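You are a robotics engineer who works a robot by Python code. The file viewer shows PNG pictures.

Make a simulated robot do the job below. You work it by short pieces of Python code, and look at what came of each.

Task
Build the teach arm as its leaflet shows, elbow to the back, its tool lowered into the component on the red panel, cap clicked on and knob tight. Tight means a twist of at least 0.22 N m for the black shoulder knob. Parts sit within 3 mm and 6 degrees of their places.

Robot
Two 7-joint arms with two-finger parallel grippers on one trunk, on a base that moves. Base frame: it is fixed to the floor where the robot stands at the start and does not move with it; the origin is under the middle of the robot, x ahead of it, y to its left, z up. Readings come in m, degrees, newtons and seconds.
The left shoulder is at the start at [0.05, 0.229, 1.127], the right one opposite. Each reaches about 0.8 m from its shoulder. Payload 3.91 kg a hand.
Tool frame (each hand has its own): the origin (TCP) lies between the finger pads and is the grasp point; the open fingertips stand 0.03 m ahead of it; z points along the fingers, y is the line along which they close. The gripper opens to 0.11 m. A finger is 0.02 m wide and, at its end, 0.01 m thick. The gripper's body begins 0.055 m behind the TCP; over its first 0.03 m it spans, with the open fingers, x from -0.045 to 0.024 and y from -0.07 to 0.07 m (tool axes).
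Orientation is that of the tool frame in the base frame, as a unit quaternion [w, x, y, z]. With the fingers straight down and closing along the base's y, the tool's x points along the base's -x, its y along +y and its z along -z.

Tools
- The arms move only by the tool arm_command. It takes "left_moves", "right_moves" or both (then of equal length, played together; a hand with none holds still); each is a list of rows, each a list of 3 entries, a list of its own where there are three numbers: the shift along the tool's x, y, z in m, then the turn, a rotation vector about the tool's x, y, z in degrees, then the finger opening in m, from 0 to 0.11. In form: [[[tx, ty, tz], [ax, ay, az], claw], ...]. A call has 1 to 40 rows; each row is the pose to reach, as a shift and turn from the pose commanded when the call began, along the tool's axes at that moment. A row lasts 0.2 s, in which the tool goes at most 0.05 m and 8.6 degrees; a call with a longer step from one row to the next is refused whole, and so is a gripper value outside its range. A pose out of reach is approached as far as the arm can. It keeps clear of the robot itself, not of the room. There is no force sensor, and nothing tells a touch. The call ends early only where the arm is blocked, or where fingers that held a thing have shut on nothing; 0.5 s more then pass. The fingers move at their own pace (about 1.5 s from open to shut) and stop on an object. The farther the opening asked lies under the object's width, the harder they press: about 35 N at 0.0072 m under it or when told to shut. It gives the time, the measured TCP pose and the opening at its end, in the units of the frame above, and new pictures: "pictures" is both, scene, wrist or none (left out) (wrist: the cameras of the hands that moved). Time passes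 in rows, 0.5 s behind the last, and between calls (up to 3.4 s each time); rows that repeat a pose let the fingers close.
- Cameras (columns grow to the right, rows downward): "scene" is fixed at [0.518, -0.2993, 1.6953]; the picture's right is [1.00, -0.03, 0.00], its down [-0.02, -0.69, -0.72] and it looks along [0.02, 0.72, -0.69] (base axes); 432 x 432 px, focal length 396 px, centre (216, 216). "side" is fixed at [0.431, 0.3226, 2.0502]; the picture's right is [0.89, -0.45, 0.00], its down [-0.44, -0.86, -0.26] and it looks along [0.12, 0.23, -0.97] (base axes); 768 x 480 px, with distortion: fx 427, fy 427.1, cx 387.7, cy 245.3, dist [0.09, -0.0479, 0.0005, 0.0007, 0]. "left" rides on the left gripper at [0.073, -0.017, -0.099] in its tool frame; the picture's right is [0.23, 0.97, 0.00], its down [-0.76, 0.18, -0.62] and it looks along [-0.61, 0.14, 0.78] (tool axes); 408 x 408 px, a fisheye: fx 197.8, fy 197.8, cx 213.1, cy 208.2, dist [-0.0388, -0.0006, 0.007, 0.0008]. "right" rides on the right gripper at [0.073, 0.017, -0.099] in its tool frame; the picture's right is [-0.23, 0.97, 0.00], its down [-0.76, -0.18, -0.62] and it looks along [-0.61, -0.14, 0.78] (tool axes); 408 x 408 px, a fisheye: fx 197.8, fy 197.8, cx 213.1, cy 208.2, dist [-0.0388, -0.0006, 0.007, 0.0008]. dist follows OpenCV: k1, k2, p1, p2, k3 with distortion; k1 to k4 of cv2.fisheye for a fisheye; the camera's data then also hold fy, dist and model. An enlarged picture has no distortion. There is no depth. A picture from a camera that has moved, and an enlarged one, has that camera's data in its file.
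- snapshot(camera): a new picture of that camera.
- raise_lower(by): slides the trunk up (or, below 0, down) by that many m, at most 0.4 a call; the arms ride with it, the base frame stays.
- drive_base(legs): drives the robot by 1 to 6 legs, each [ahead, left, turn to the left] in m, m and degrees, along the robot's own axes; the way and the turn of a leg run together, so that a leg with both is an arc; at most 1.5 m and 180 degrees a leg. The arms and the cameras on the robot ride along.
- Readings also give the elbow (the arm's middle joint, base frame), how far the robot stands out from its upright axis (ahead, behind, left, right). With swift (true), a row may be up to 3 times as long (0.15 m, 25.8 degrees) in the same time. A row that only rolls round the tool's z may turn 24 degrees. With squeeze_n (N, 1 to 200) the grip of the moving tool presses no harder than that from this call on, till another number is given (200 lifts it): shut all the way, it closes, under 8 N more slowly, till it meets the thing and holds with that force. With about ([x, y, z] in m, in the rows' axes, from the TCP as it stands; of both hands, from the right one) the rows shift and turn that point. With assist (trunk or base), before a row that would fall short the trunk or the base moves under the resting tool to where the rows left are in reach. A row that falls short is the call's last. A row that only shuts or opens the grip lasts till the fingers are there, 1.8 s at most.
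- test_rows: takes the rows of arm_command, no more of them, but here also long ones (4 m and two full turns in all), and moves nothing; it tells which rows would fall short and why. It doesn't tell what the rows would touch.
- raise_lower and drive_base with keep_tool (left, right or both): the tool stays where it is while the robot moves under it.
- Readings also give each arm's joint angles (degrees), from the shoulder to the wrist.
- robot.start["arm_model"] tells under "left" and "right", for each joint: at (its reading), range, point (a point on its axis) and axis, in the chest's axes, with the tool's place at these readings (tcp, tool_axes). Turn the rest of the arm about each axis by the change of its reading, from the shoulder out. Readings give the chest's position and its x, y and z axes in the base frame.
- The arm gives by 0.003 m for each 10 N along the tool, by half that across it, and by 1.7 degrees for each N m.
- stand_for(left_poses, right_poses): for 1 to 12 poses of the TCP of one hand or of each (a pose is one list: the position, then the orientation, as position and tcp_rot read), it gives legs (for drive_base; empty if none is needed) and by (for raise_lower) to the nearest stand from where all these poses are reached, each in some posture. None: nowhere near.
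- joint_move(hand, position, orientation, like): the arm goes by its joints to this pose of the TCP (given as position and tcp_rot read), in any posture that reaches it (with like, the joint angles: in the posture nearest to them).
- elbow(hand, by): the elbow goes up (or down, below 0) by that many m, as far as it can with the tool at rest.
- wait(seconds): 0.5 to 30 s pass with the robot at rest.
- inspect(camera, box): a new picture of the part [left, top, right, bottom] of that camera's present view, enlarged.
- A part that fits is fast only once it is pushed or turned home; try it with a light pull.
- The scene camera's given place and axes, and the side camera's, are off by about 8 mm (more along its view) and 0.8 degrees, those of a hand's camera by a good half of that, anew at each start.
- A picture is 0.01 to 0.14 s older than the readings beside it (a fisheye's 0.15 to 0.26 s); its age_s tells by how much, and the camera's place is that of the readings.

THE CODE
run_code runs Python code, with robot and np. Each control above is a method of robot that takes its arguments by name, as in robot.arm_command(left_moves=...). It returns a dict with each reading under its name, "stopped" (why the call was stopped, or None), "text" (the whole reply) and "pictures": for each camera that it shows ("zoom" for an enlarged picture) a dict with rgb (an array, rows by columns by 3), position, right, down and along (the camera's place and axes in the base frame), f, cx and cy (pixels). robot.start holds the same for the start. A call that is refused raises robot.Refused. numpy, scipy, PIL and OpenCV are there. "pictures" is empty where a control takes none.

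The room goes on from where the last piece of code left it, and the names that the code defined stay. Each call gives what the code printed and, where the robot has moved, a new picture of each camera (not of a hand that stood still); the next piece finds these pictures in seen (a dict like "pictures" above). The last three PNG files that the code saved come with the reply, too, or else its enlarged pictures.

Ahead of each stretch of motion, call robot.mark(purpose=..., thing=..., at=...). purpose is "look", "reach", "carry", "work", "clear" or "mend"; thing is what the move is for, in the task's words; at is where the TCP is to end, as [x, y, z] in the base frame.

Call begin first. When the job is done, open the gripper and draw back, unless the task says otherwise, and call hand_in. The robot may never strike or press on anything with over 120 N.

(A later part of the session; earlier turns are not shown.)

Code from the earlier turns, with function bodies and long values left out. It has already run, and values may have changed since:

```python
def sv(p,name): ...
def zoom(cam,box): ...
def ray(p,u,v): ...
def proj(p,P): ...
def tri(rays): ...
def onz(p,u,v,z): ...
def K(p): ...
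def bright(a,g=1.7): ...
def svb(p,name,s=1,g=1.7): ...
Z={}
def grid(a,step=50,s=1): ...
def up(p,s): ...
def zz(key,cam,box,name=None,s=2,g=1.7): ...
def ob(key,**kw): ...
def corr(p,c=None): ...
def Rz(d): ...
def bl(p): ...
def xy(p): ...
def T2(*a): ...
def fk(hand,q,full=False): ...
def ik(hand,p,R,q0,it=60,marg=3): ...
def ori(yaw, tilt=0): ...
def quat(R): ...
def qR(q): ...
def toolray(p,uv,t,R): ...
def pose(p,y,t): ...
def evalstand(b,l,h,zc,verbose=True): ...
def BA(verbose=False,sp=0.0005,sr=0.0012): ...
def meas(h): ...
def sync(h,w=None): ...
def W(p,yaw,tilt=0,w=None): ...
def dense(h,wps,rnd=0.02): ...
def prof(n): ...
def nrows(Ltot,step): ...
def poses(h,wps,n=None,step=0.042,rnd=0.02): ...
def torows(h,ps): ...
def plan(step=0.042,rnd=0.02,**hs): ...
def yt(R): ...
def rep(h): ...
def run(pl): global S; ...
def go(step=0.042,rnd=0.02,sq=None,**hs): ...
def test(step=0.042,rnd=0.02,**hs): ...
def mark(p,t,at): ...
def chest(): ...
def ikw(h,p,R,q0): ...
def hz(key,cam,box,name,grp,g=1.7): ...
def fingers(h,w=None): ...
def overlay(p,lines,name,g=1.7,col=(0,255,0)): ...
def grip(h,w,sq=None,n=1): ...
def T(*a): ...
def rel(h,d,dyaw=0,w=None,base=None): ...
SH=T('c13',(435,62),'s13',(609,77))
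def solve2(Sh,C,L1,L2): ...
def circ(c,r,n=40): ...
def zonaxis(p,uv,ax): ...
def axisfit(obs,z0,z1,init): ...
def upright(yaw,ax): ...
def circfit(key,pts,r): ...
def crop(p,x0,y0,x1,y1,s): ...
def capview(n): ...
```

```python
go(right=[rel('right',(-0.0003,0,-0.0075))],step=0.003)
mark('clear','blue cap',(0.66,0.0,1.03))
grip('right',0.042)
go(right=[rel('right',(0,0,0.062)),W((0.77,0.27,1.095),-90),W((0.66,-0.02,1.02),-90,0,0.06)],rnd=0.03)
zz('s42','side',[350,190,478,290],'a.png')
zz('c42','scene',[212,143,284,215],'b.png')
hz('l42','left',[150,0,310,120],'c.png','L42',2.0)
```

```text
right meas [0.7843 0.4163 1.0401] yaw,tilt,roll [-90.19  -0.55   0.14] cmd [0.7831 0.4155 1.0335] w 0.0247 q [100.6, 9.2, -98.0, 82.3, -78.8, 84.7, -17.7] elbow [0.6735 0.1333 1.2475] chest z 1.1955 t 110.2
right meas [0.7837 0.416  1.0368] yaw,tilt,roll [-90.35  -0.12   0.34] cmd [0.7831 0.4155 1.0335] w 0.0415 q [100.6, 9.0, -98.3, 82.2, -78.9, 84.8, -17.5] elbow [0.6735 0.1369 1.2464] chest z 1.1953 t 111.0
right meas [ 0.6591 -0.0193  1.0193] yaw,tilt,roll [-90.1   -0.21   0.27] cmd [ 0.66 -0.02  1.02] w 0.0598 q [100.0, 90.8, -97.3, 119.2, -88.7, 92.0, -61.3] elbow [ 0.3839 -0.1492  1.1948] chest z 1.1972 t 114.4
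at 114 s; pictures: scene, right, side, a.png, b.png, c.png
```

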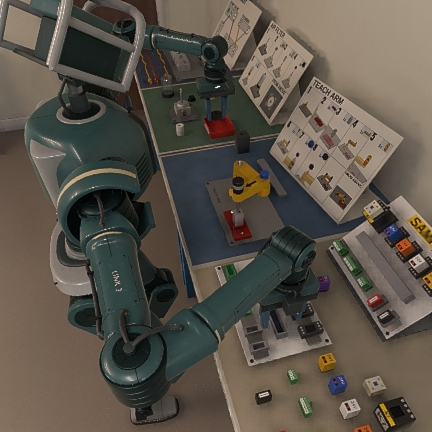

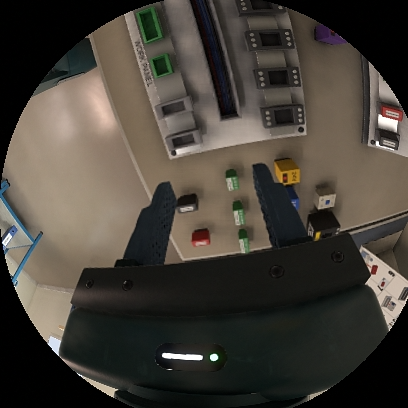

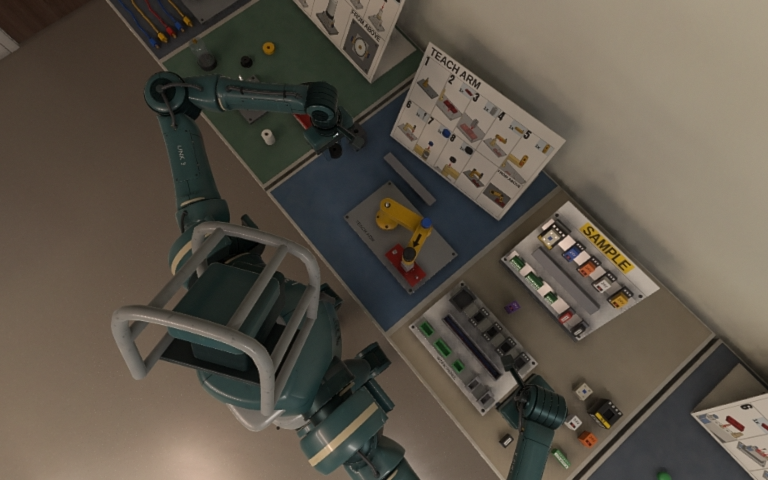

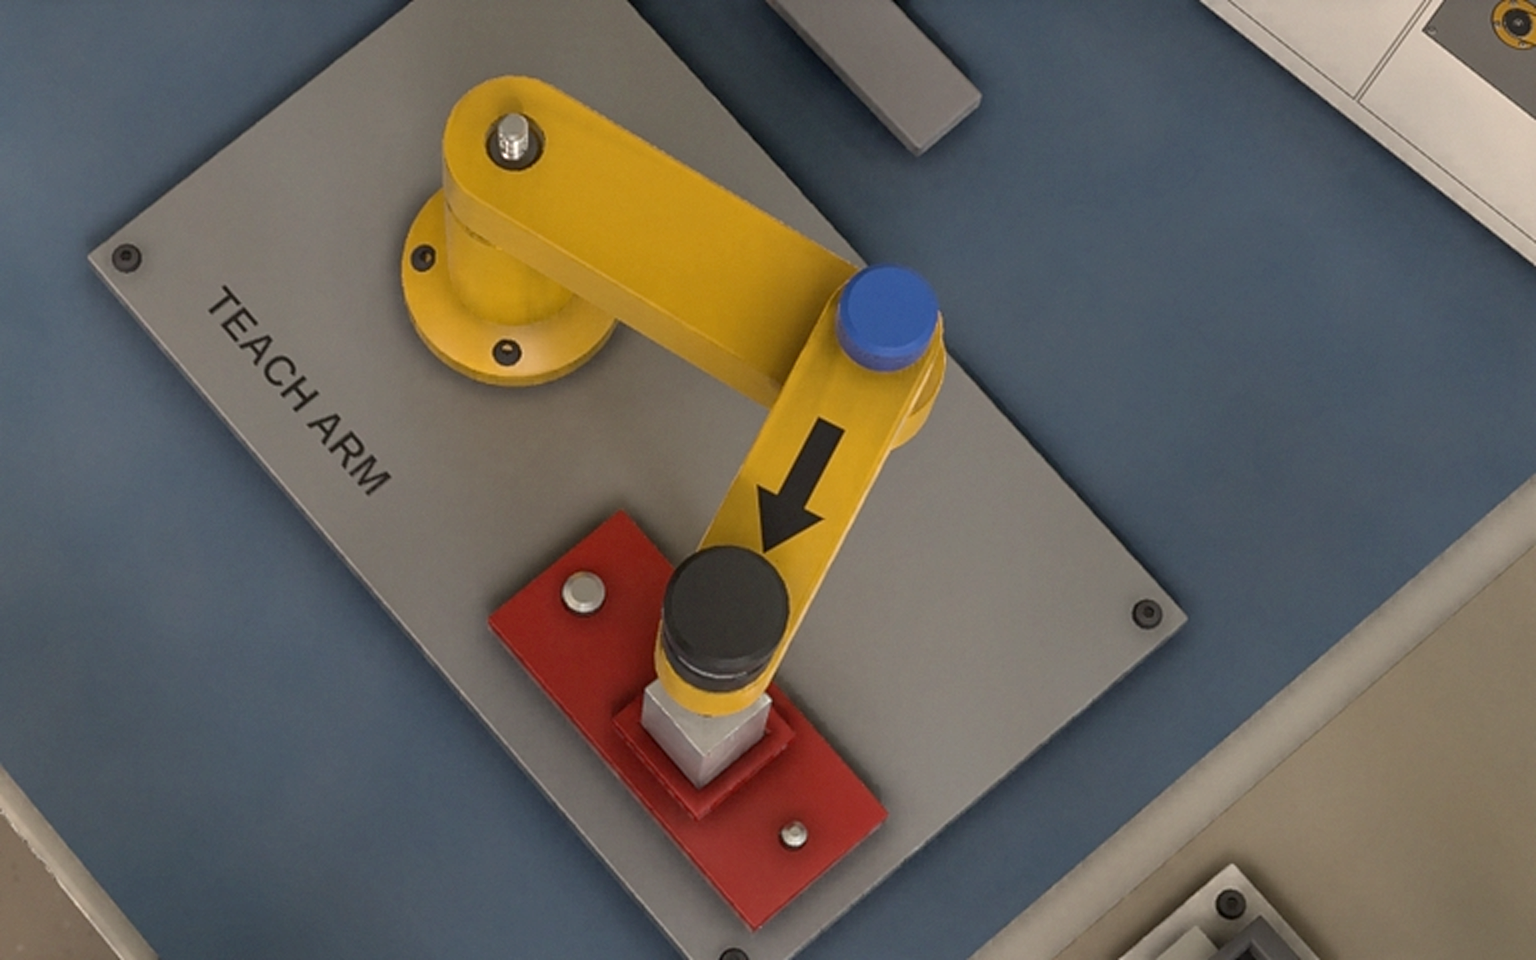

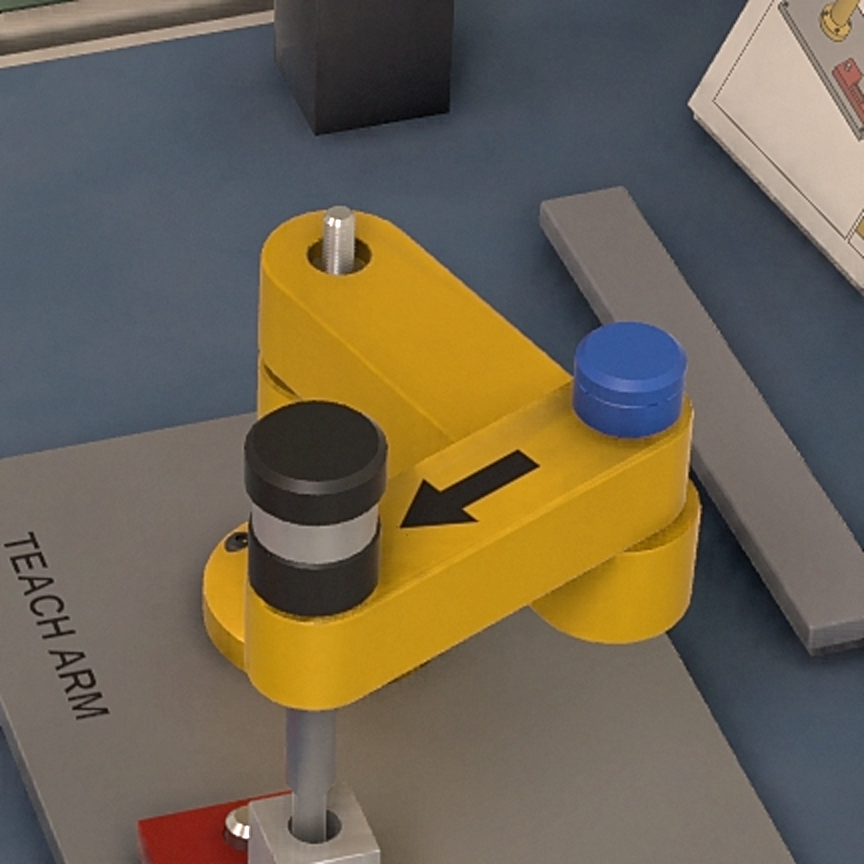

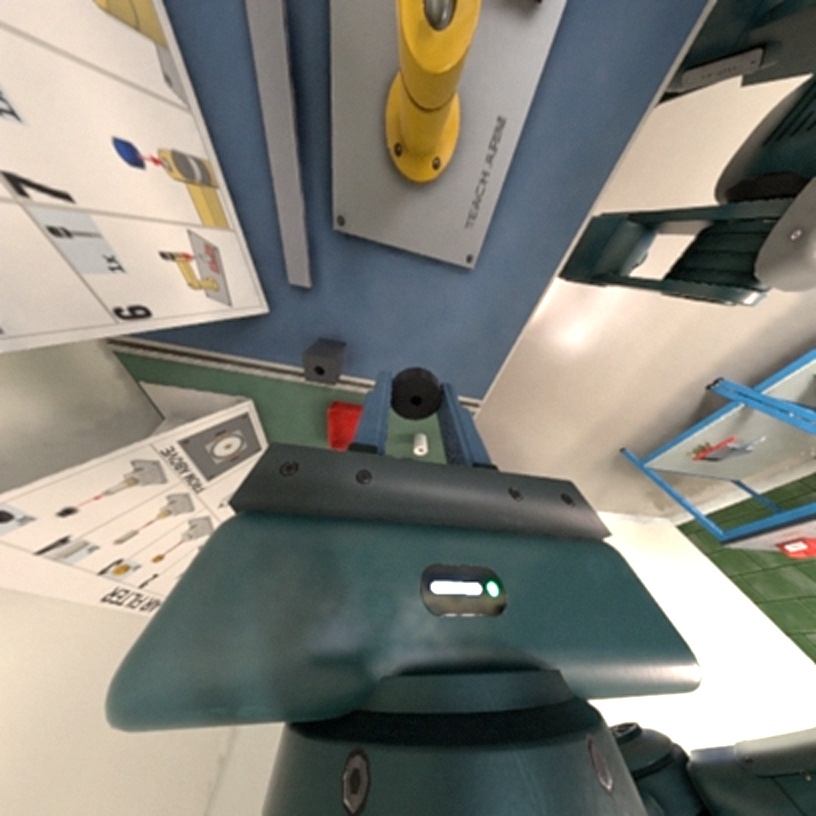

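```python
T('c42',(339,256),'s42',(515,143));T('c24',(289,240),'s24',(515,146))
T('c42',(631,351),'s42',(889,306));T('c42',(316,441),'s42',(726,604));T('c42',(400,529),'s42',(764,555));T('c24',(344,455),'s24',(768,549))
zz('c42b','scene',[200,160,272,232],'b.png')
hz('l42','left',[200,3,260,50],'c.png','L42',2.0)
```

```text
[0.7461 0.5256 0.9822] [0.02 0.02]
[0.7459 0.5257 0.9798] [0.19 0.19]
[0.7818 0.4155 1.0246] [0.05 0.05]
[0.6923 0.3788 1.046 ] [0.08 0.08]
[0.7163 0.3884 1.0074] [0.17 0.17]
[0.7184 0.3894 1.0051] [0.1 0.1]
at 114 s; pictures: b.png, c.png
```

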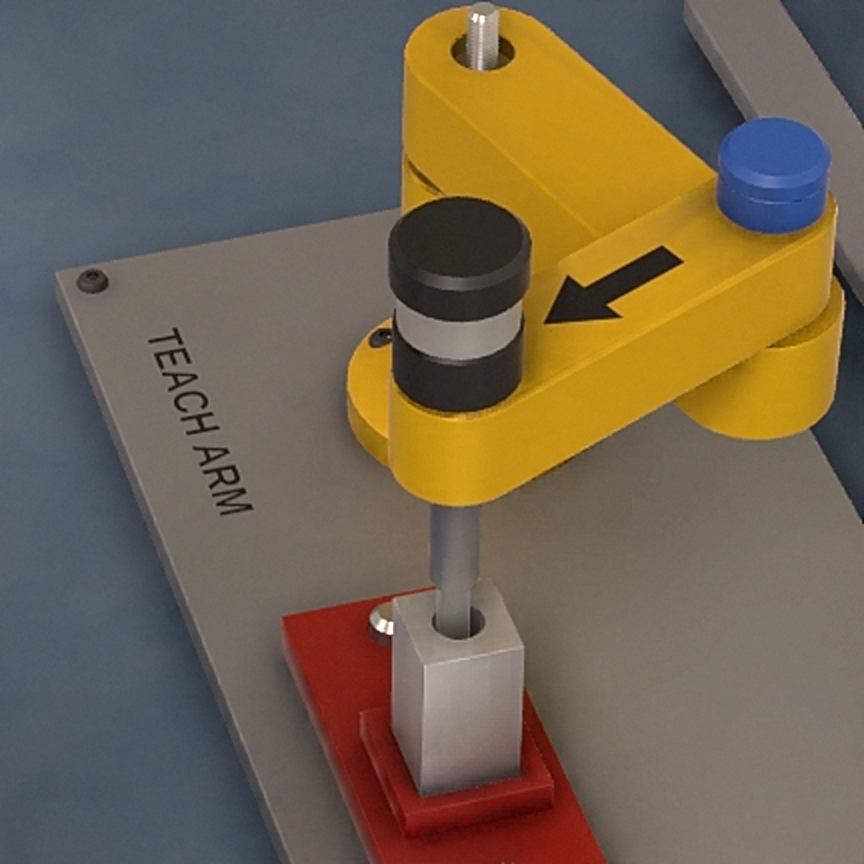

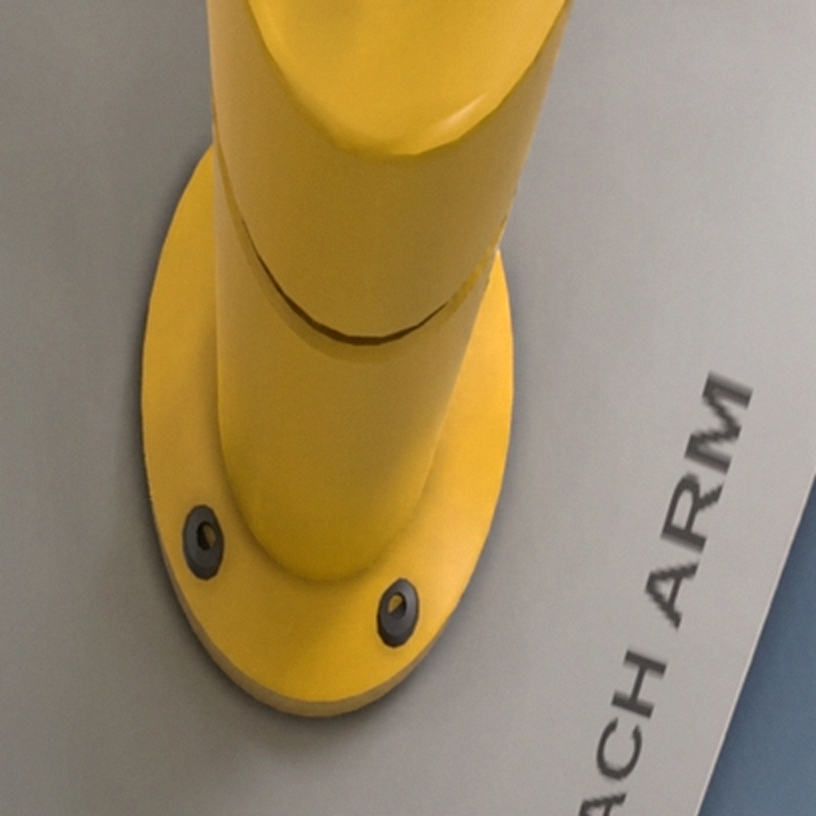

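```python
px=np.array([SH[0]-0.002,SH[1]+0.0272])
mark('mend','upper link, back down on the column',(px[0],px[1],1.007))
go(left=[W((px[0],px[1]+0.012,1.05),90),W((px[0],px[1],1.018),90)],step=0.025,rnd=0.015)
go(left=[W((px[0],px[1],1.0042),90)],step=0.003)
zz('c43','scene',[200,150,280,230],'b.png')
zz('s43','side',[350,190,478,290],'a.png')
hz('l43','left',[160,110,290,240],'c.png','L43',2.2)
```

```text
left meas [0.7446 0.5524 1.0176] yaw,tilt,roll [89.74 -0.18 -0.14] cmd [0.744  0.5534 1.018 ] w 0.0364 q [109.8, 40.7, -112.3, 110.1, 101.1, -76.3, 154.7] elbow [0.6026 0.809  1.2759] chest z 1.1976 t 116.6
left meas [0.7447 0.554  1.0091] yaw,tilt,roll [89.74 -0.36 -0.29] cmd [0.744  0.5534 1.0042] w 0.0364 q [108.8, 40.7, -112.7, 109.9, 100.0, -75.5, 154.7] elbow [0.6027 0.8091 1.2698] chest z 1.1974 t 118.1
at 118 s; pictures: scene, left, side, b.png, a.png, c.png
```

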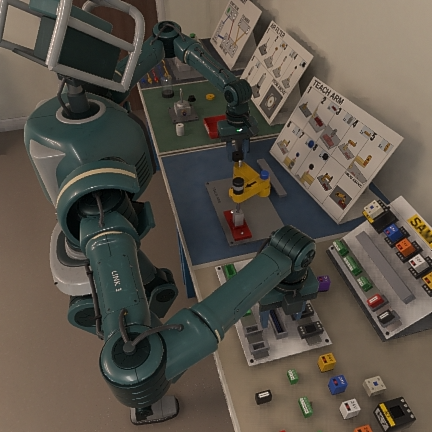

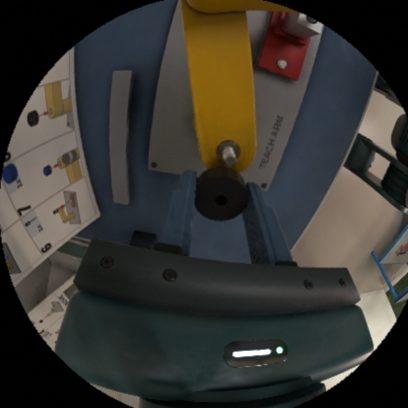

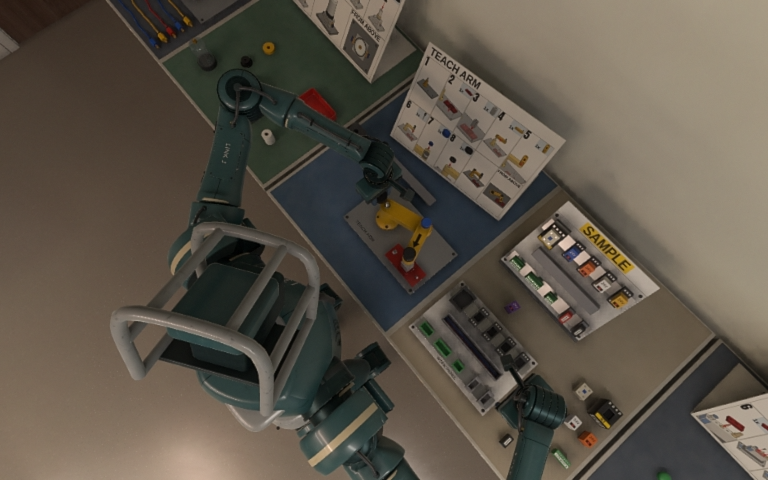

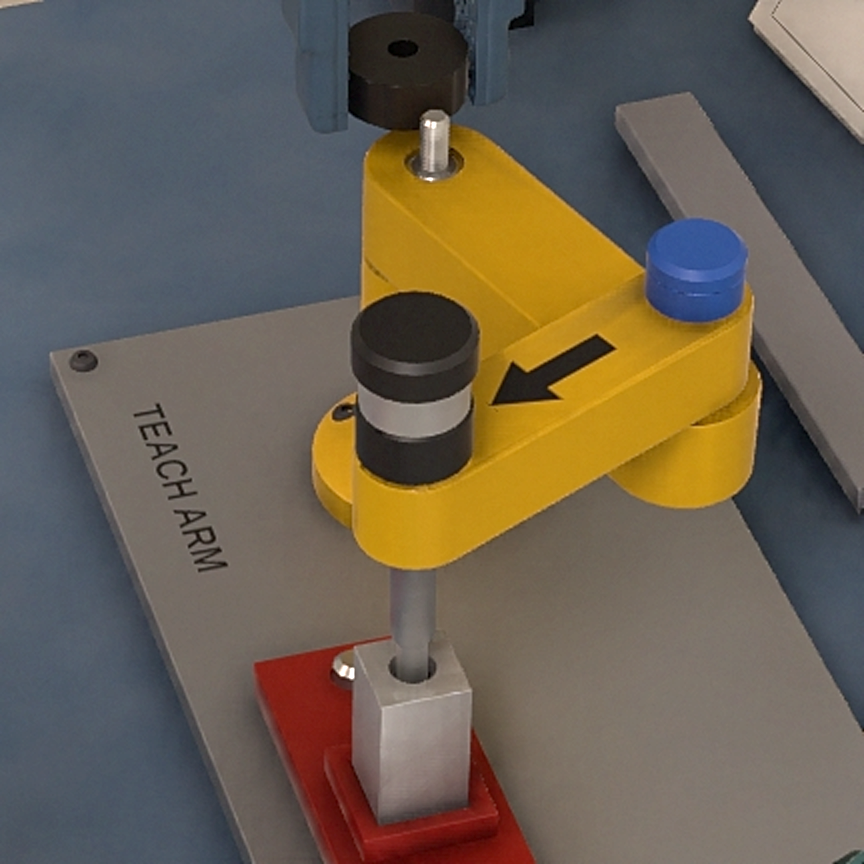

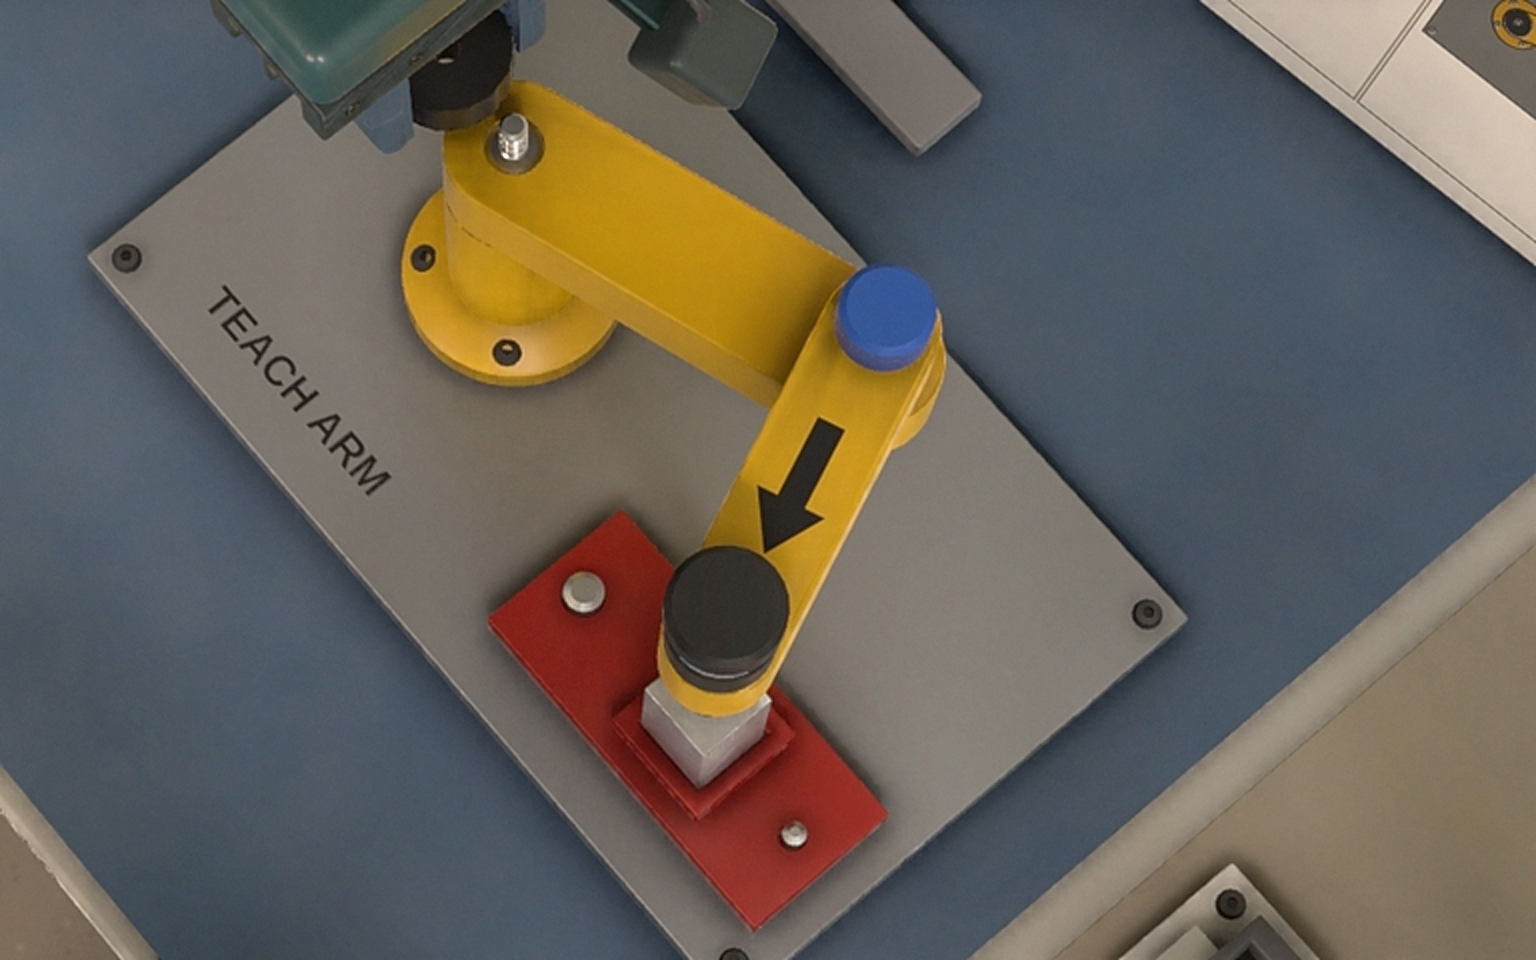

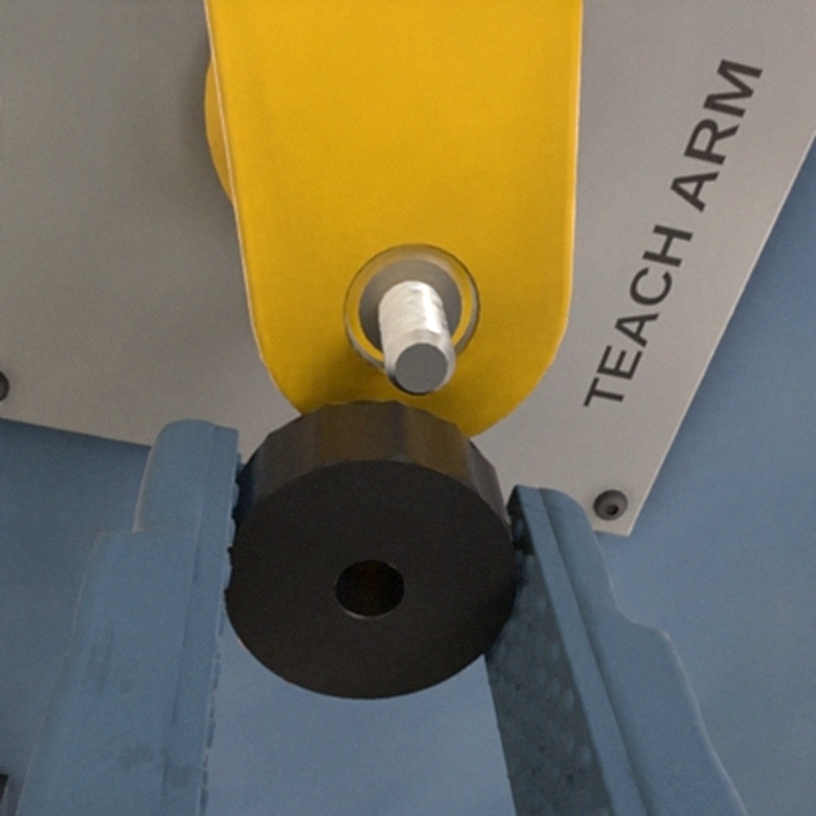

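```python
T('c43',(698,245),'s43',(888,307));T('c43',(416,327),'s43',(726,604));k_=T('c43',(403,48),'s43',(447,50));print(k_-bl(meas('left')[0]))
q=corr(Z['l43']);print(bl(onz(q,422,367,SH[2])),bl(onz(q,369.5,589,k_[2])))
mark('carry','black shoulder knob',(SH[0],SH[1],1.015))
go(left=[W((px[0],px[1],1.036),90),W((SH[0],SH[1],1.037),90),W((SH[0],SH[1],1.0285),90)],step=0.014,rnd=0.008)
def knobview(n):
    zz('c%d'%n,'scene',[205,130,277,202],'b.png',g=2.2)
    zz('s%d'%n,'side',[330,165,458,245],'a.png',g=2.2)
    hz('l%d'%n,'left',[160,110,290,240],'c.png','L%d'%n,2.2)
knobview(44)
```

```text
[0.782  0.4158 1.0228] [0.06 0.06]
[0.6929 0.3791 1.0438] [0.19 0.19]
[0.7449 0.5529 1.0008] [0.02 0.02]
[ 0.0001 -0.0011 -0.0083]
[0.7443 0.525  0.9953] [0.7438 0.5526 1.0008]
left meas [0.7459 0.5261 1.0301] yaw,tilt,roll [89.74 -0.18 -0.14] cmd [0.746  0.5262 1.0285] w 0.0364 q [110.5, 36.2, -111.0, 108.2, 103.1, -76.8, 157.1] elbow [0.6111 0.7905 1.2823] chest z 1.196 t 119.8
at 120 s; pictures: scene, left, side, b.png, a.png, c.png
```

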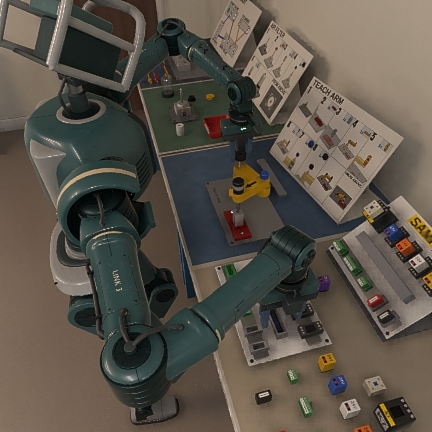

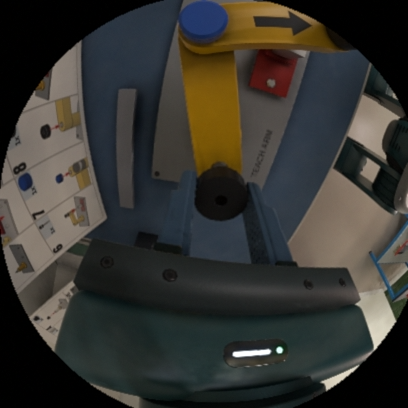

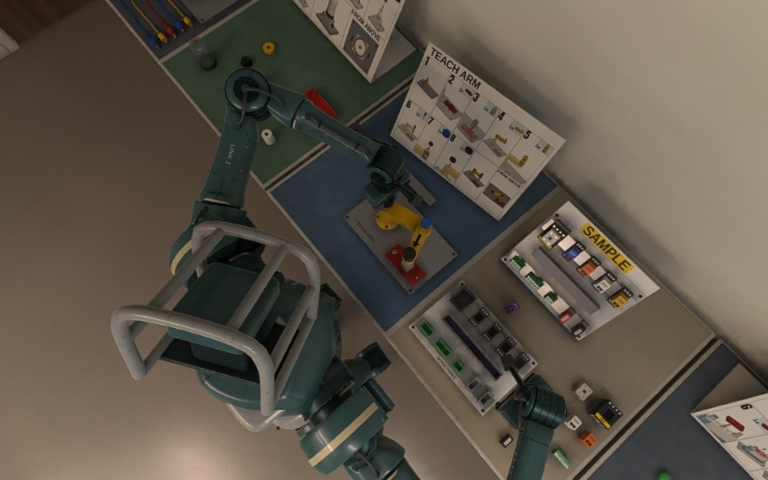

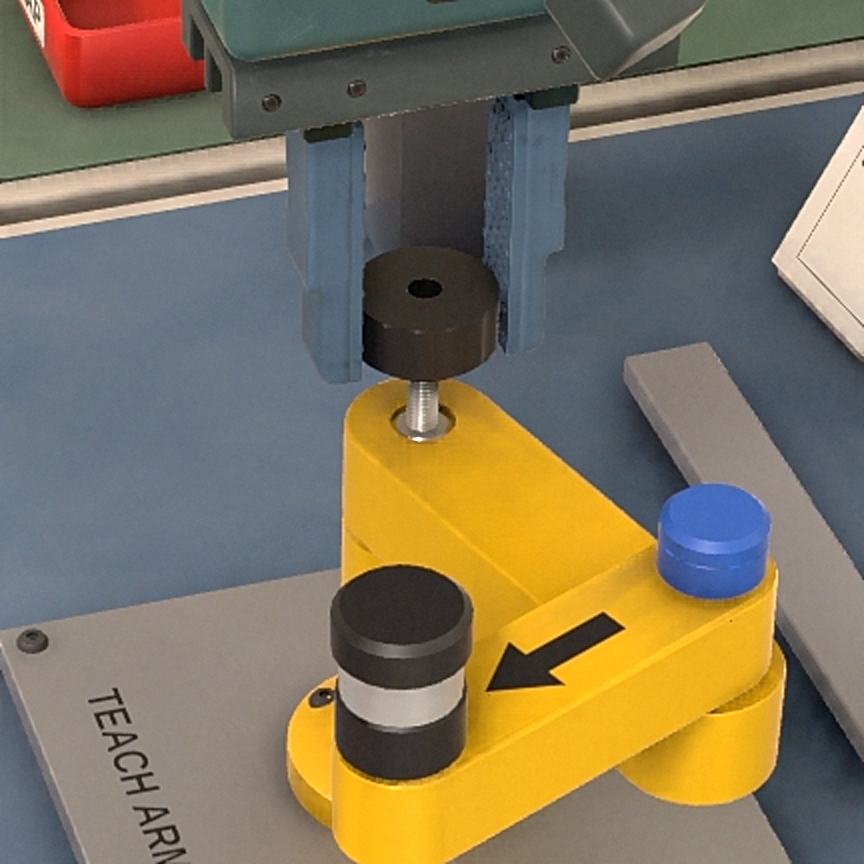

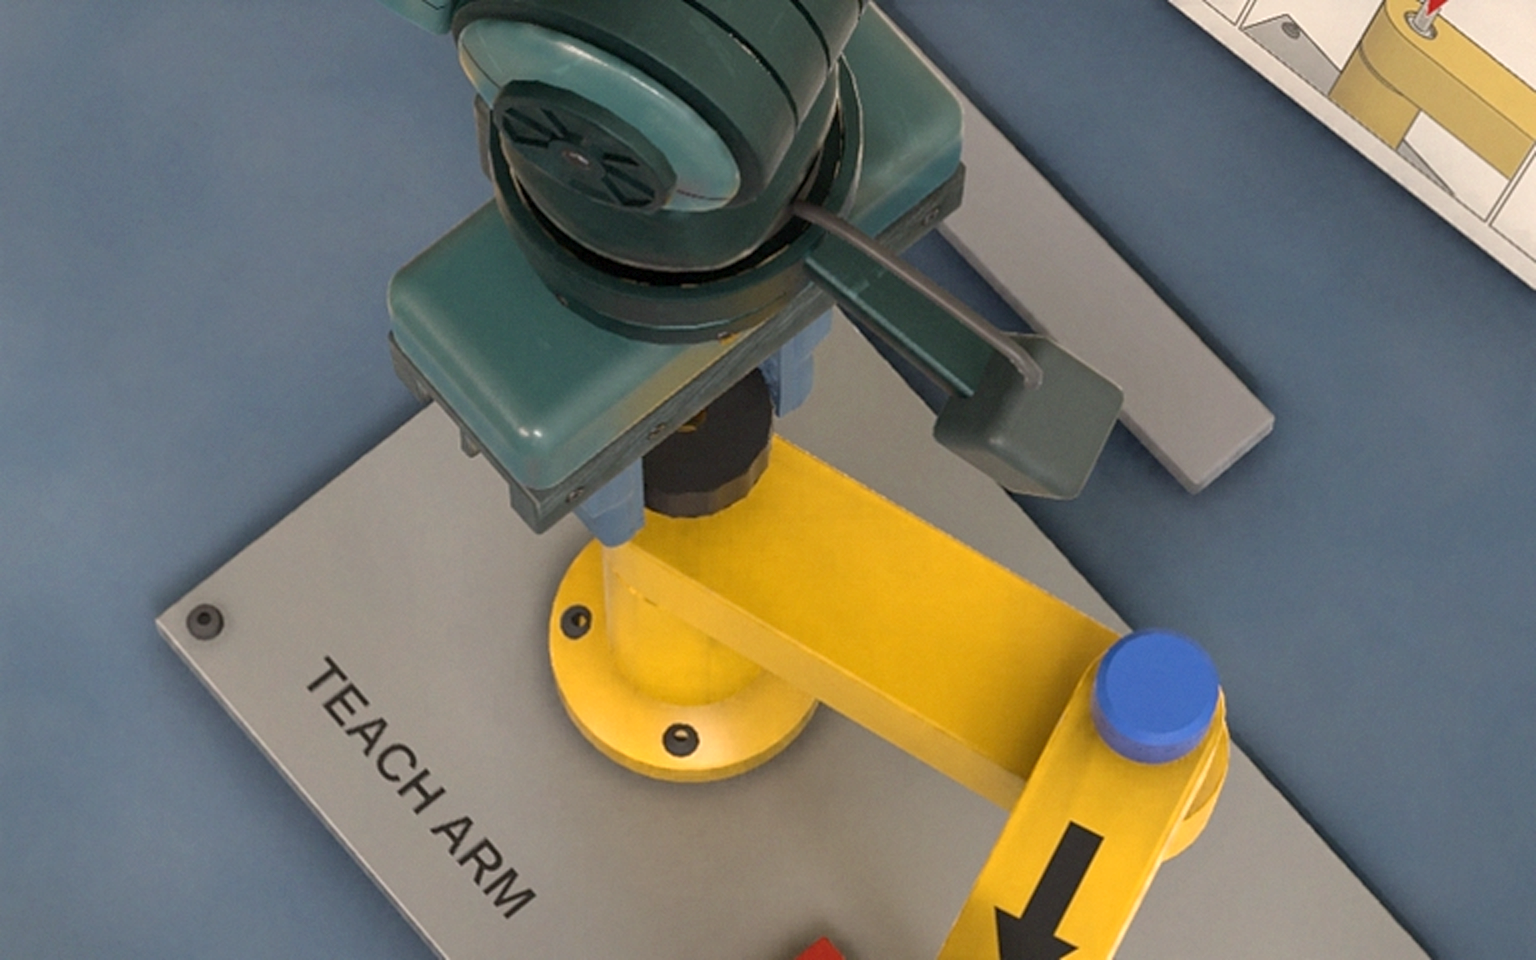

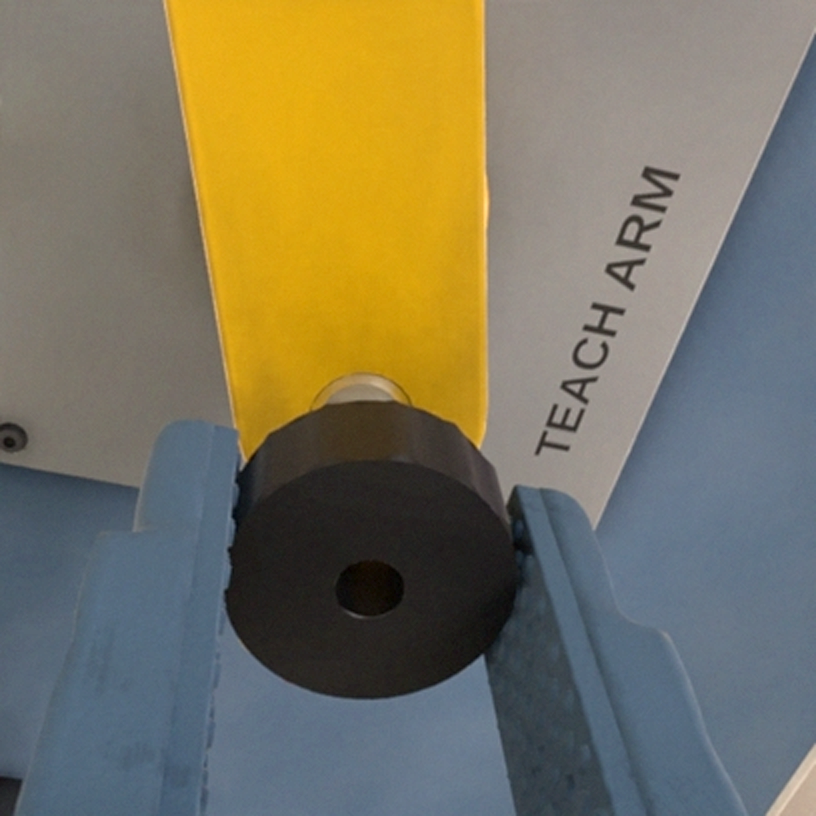

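```python
k_=T('c44',(425,288),'s44',(687,413));print(SH-k_)
L=[circ(k_,0.0043),circ(k_,0.0185),circ(k_-[0,0,0.020],0.0185)]
Z['sc']=crop(Z['s44'],560,310,820,570,3);overlay(Z['sc'],L,'a.png',2.6)
Z['cc']=crop(Z['c44'],300,220,560,480,3);overlay(Z['cc'],L+[circ((SH[0],SH[1],0.9785),0.004)],'b.png',2.6)
overlay(Z['l44'],L+[circ((SH[0],SH[1],0.9795),0.0078)],'c.png',2.2)
```

```text
[0.7461 0.5267 1.0195] [0.04 0.04]
[-0.0001 -0.0005 -0.0243]
at 120 s; pictures: a.png, b.png, c.png
```

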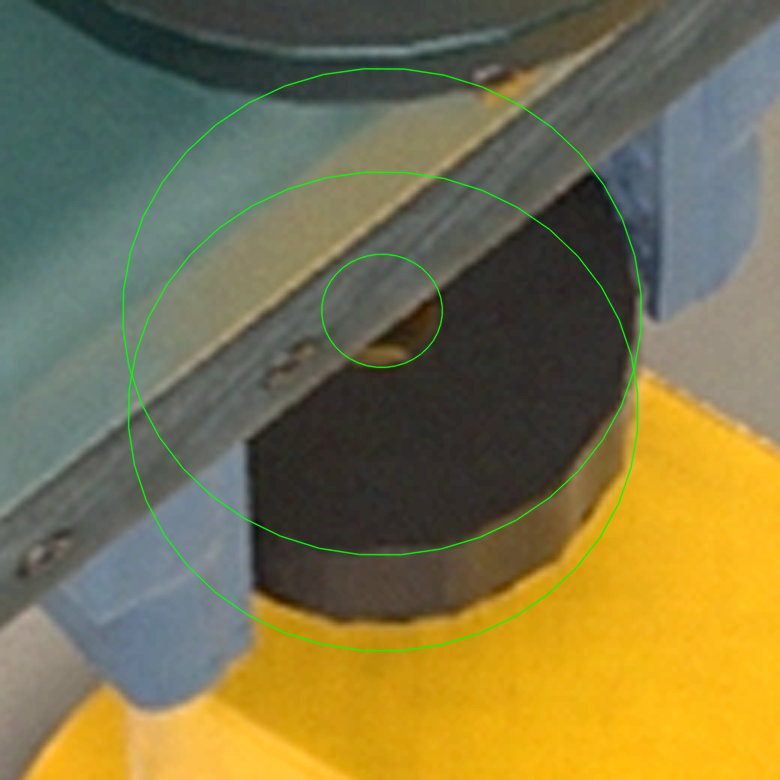

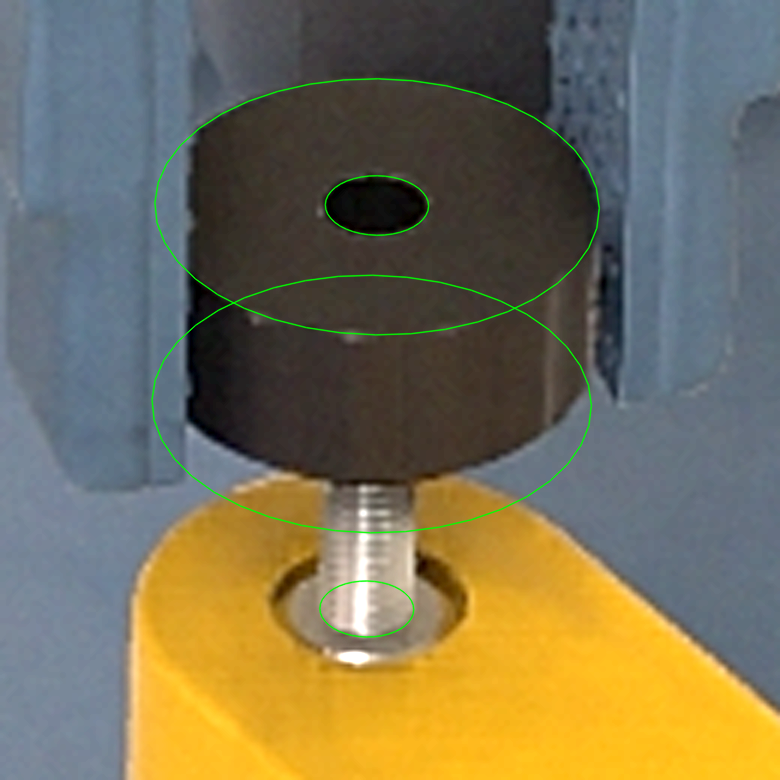

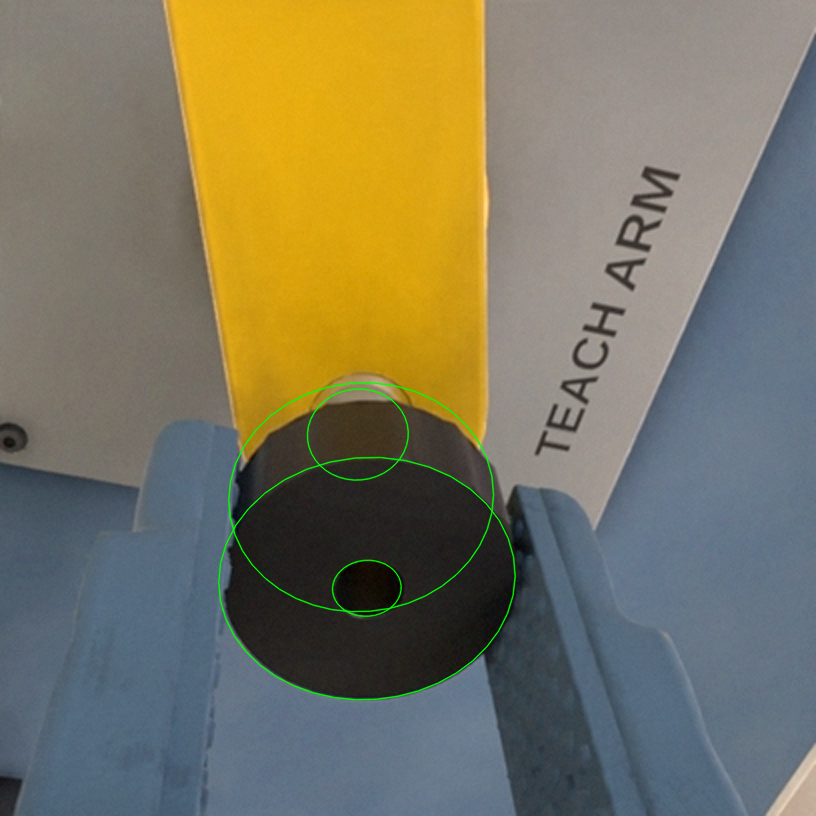

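```python
mark('work','black shoulder knob onto the stud',(SH[0],SH[1],1.019))
go(left=[rel('left',(0,-0.0003,-0.0095))],step=0.002)
knobview(45)
```

```text
left meas [0.745  0.5253 1.0199] yaw,tilt,roll [89.74 -0.18 -0.14] cmd [0.746  0.5259 1.019 ] w 0.0364 q [109.4, 35.8, -111.4, 108.1, 102.1, -75.9, 157.4] elbow [0.614  0.7873 1.2784] chest z 1.1959 t 121.5
at 122 s; pictures: scene, left, side, b.png, a.png, c.png
```

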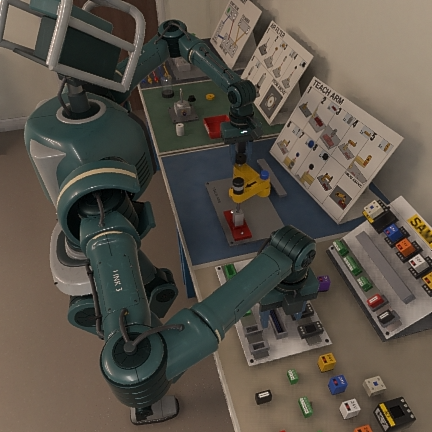

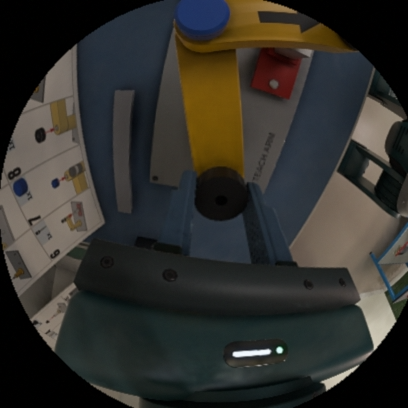

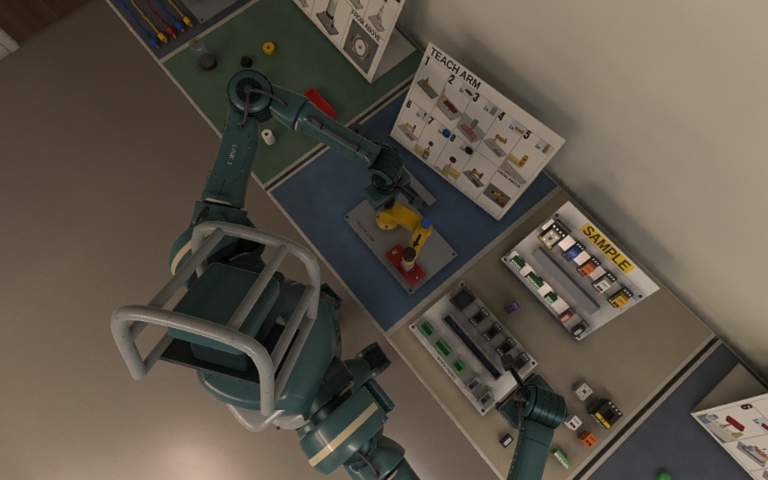

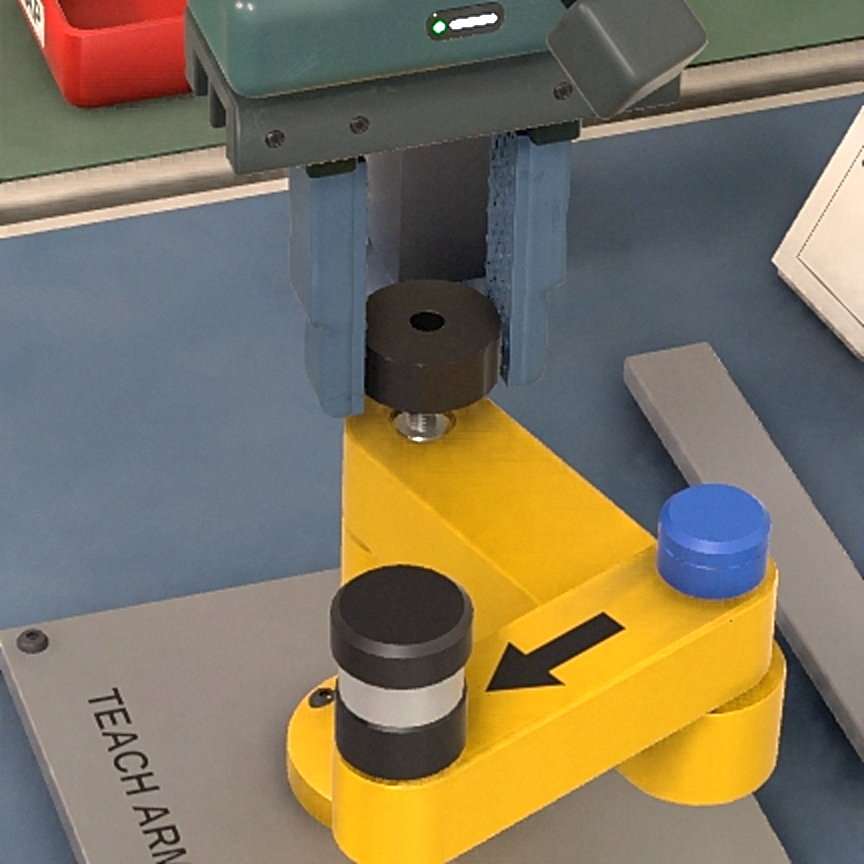

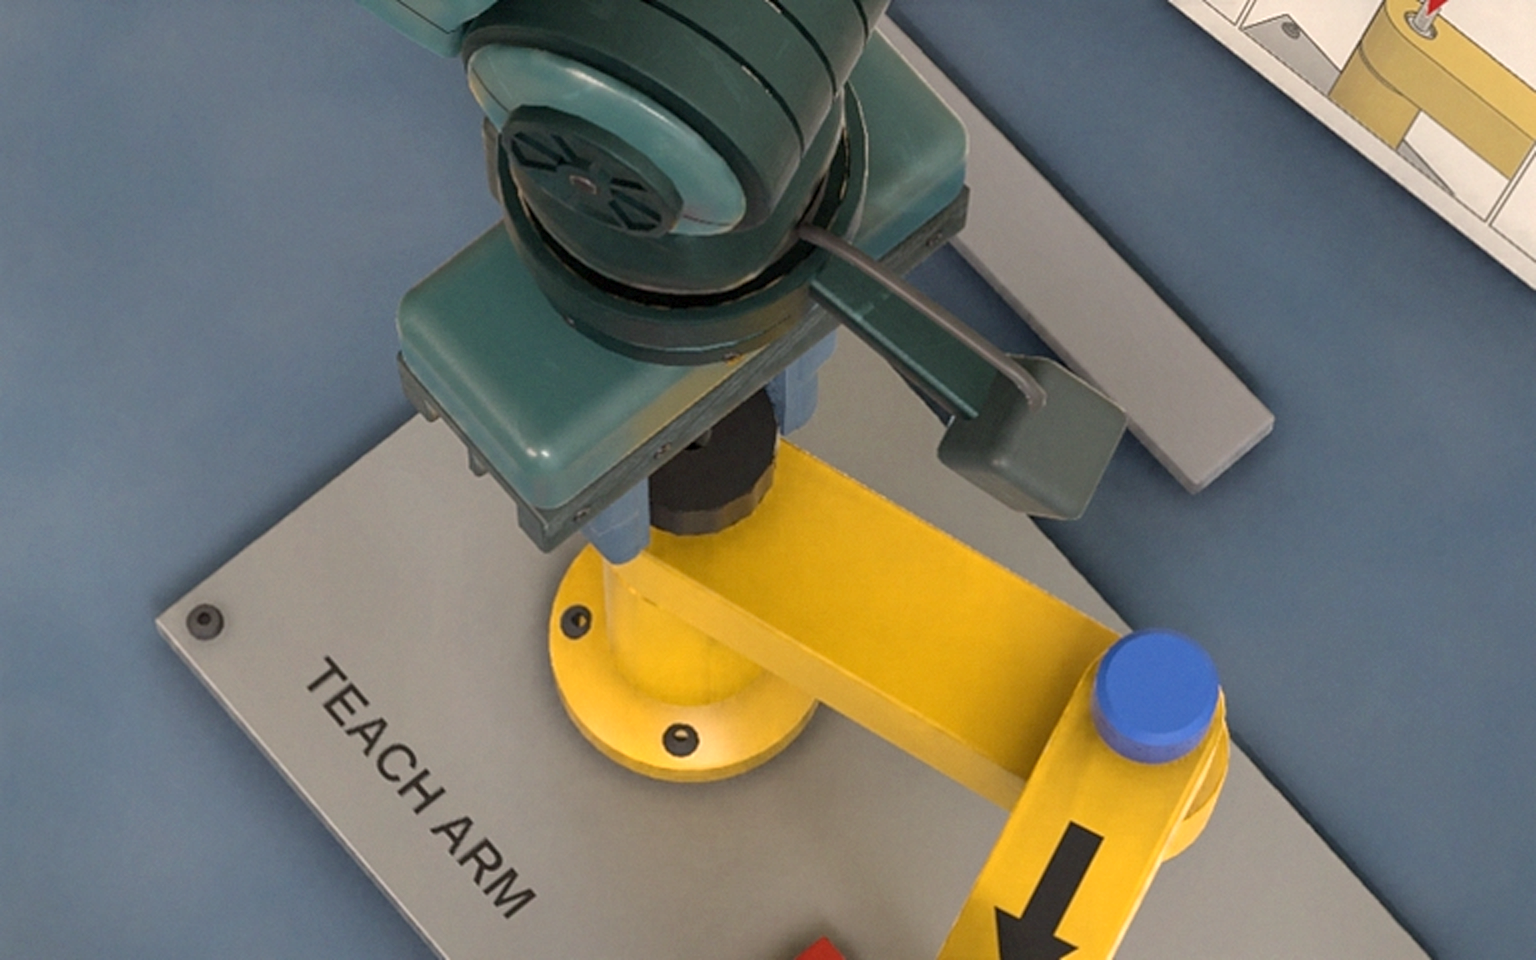

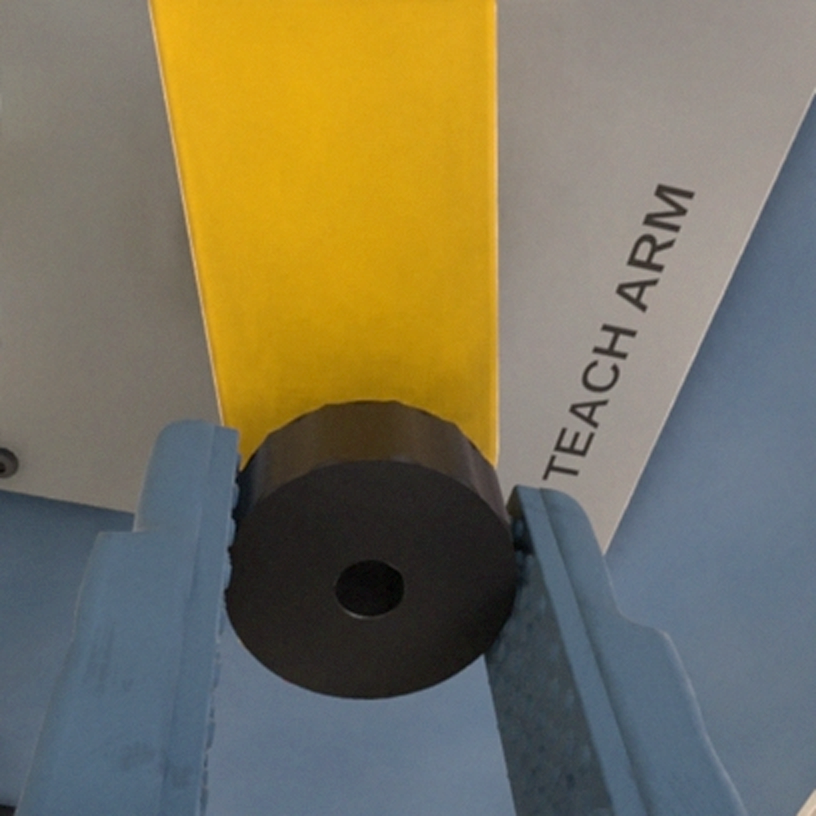

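```python
T('c45',(427.5,321),'s45',(693,431))
go(left=[rel('left',(-0.0007,0.0003,-0.0105))],step=0.002)
knobview(46)
```

```text
[0.7467 0.5255 1.0103] [0.09 0.09]
left meas [0.7453 0.5255 1.0131] yaw,tilt,roll [89.74 -0.18 -0.14] cmd [0.7453 0.5262 1.0085] w 0.0364 q [108.5, 35.9, -111.7, 108.2, 101.2, -75.3, 157.6] elbow [0.6186 0.789  1.2718] chest z 1.1976 t 123.2
at 123 s; pictures: scene, left, side, b.png, a.png, c.png
```

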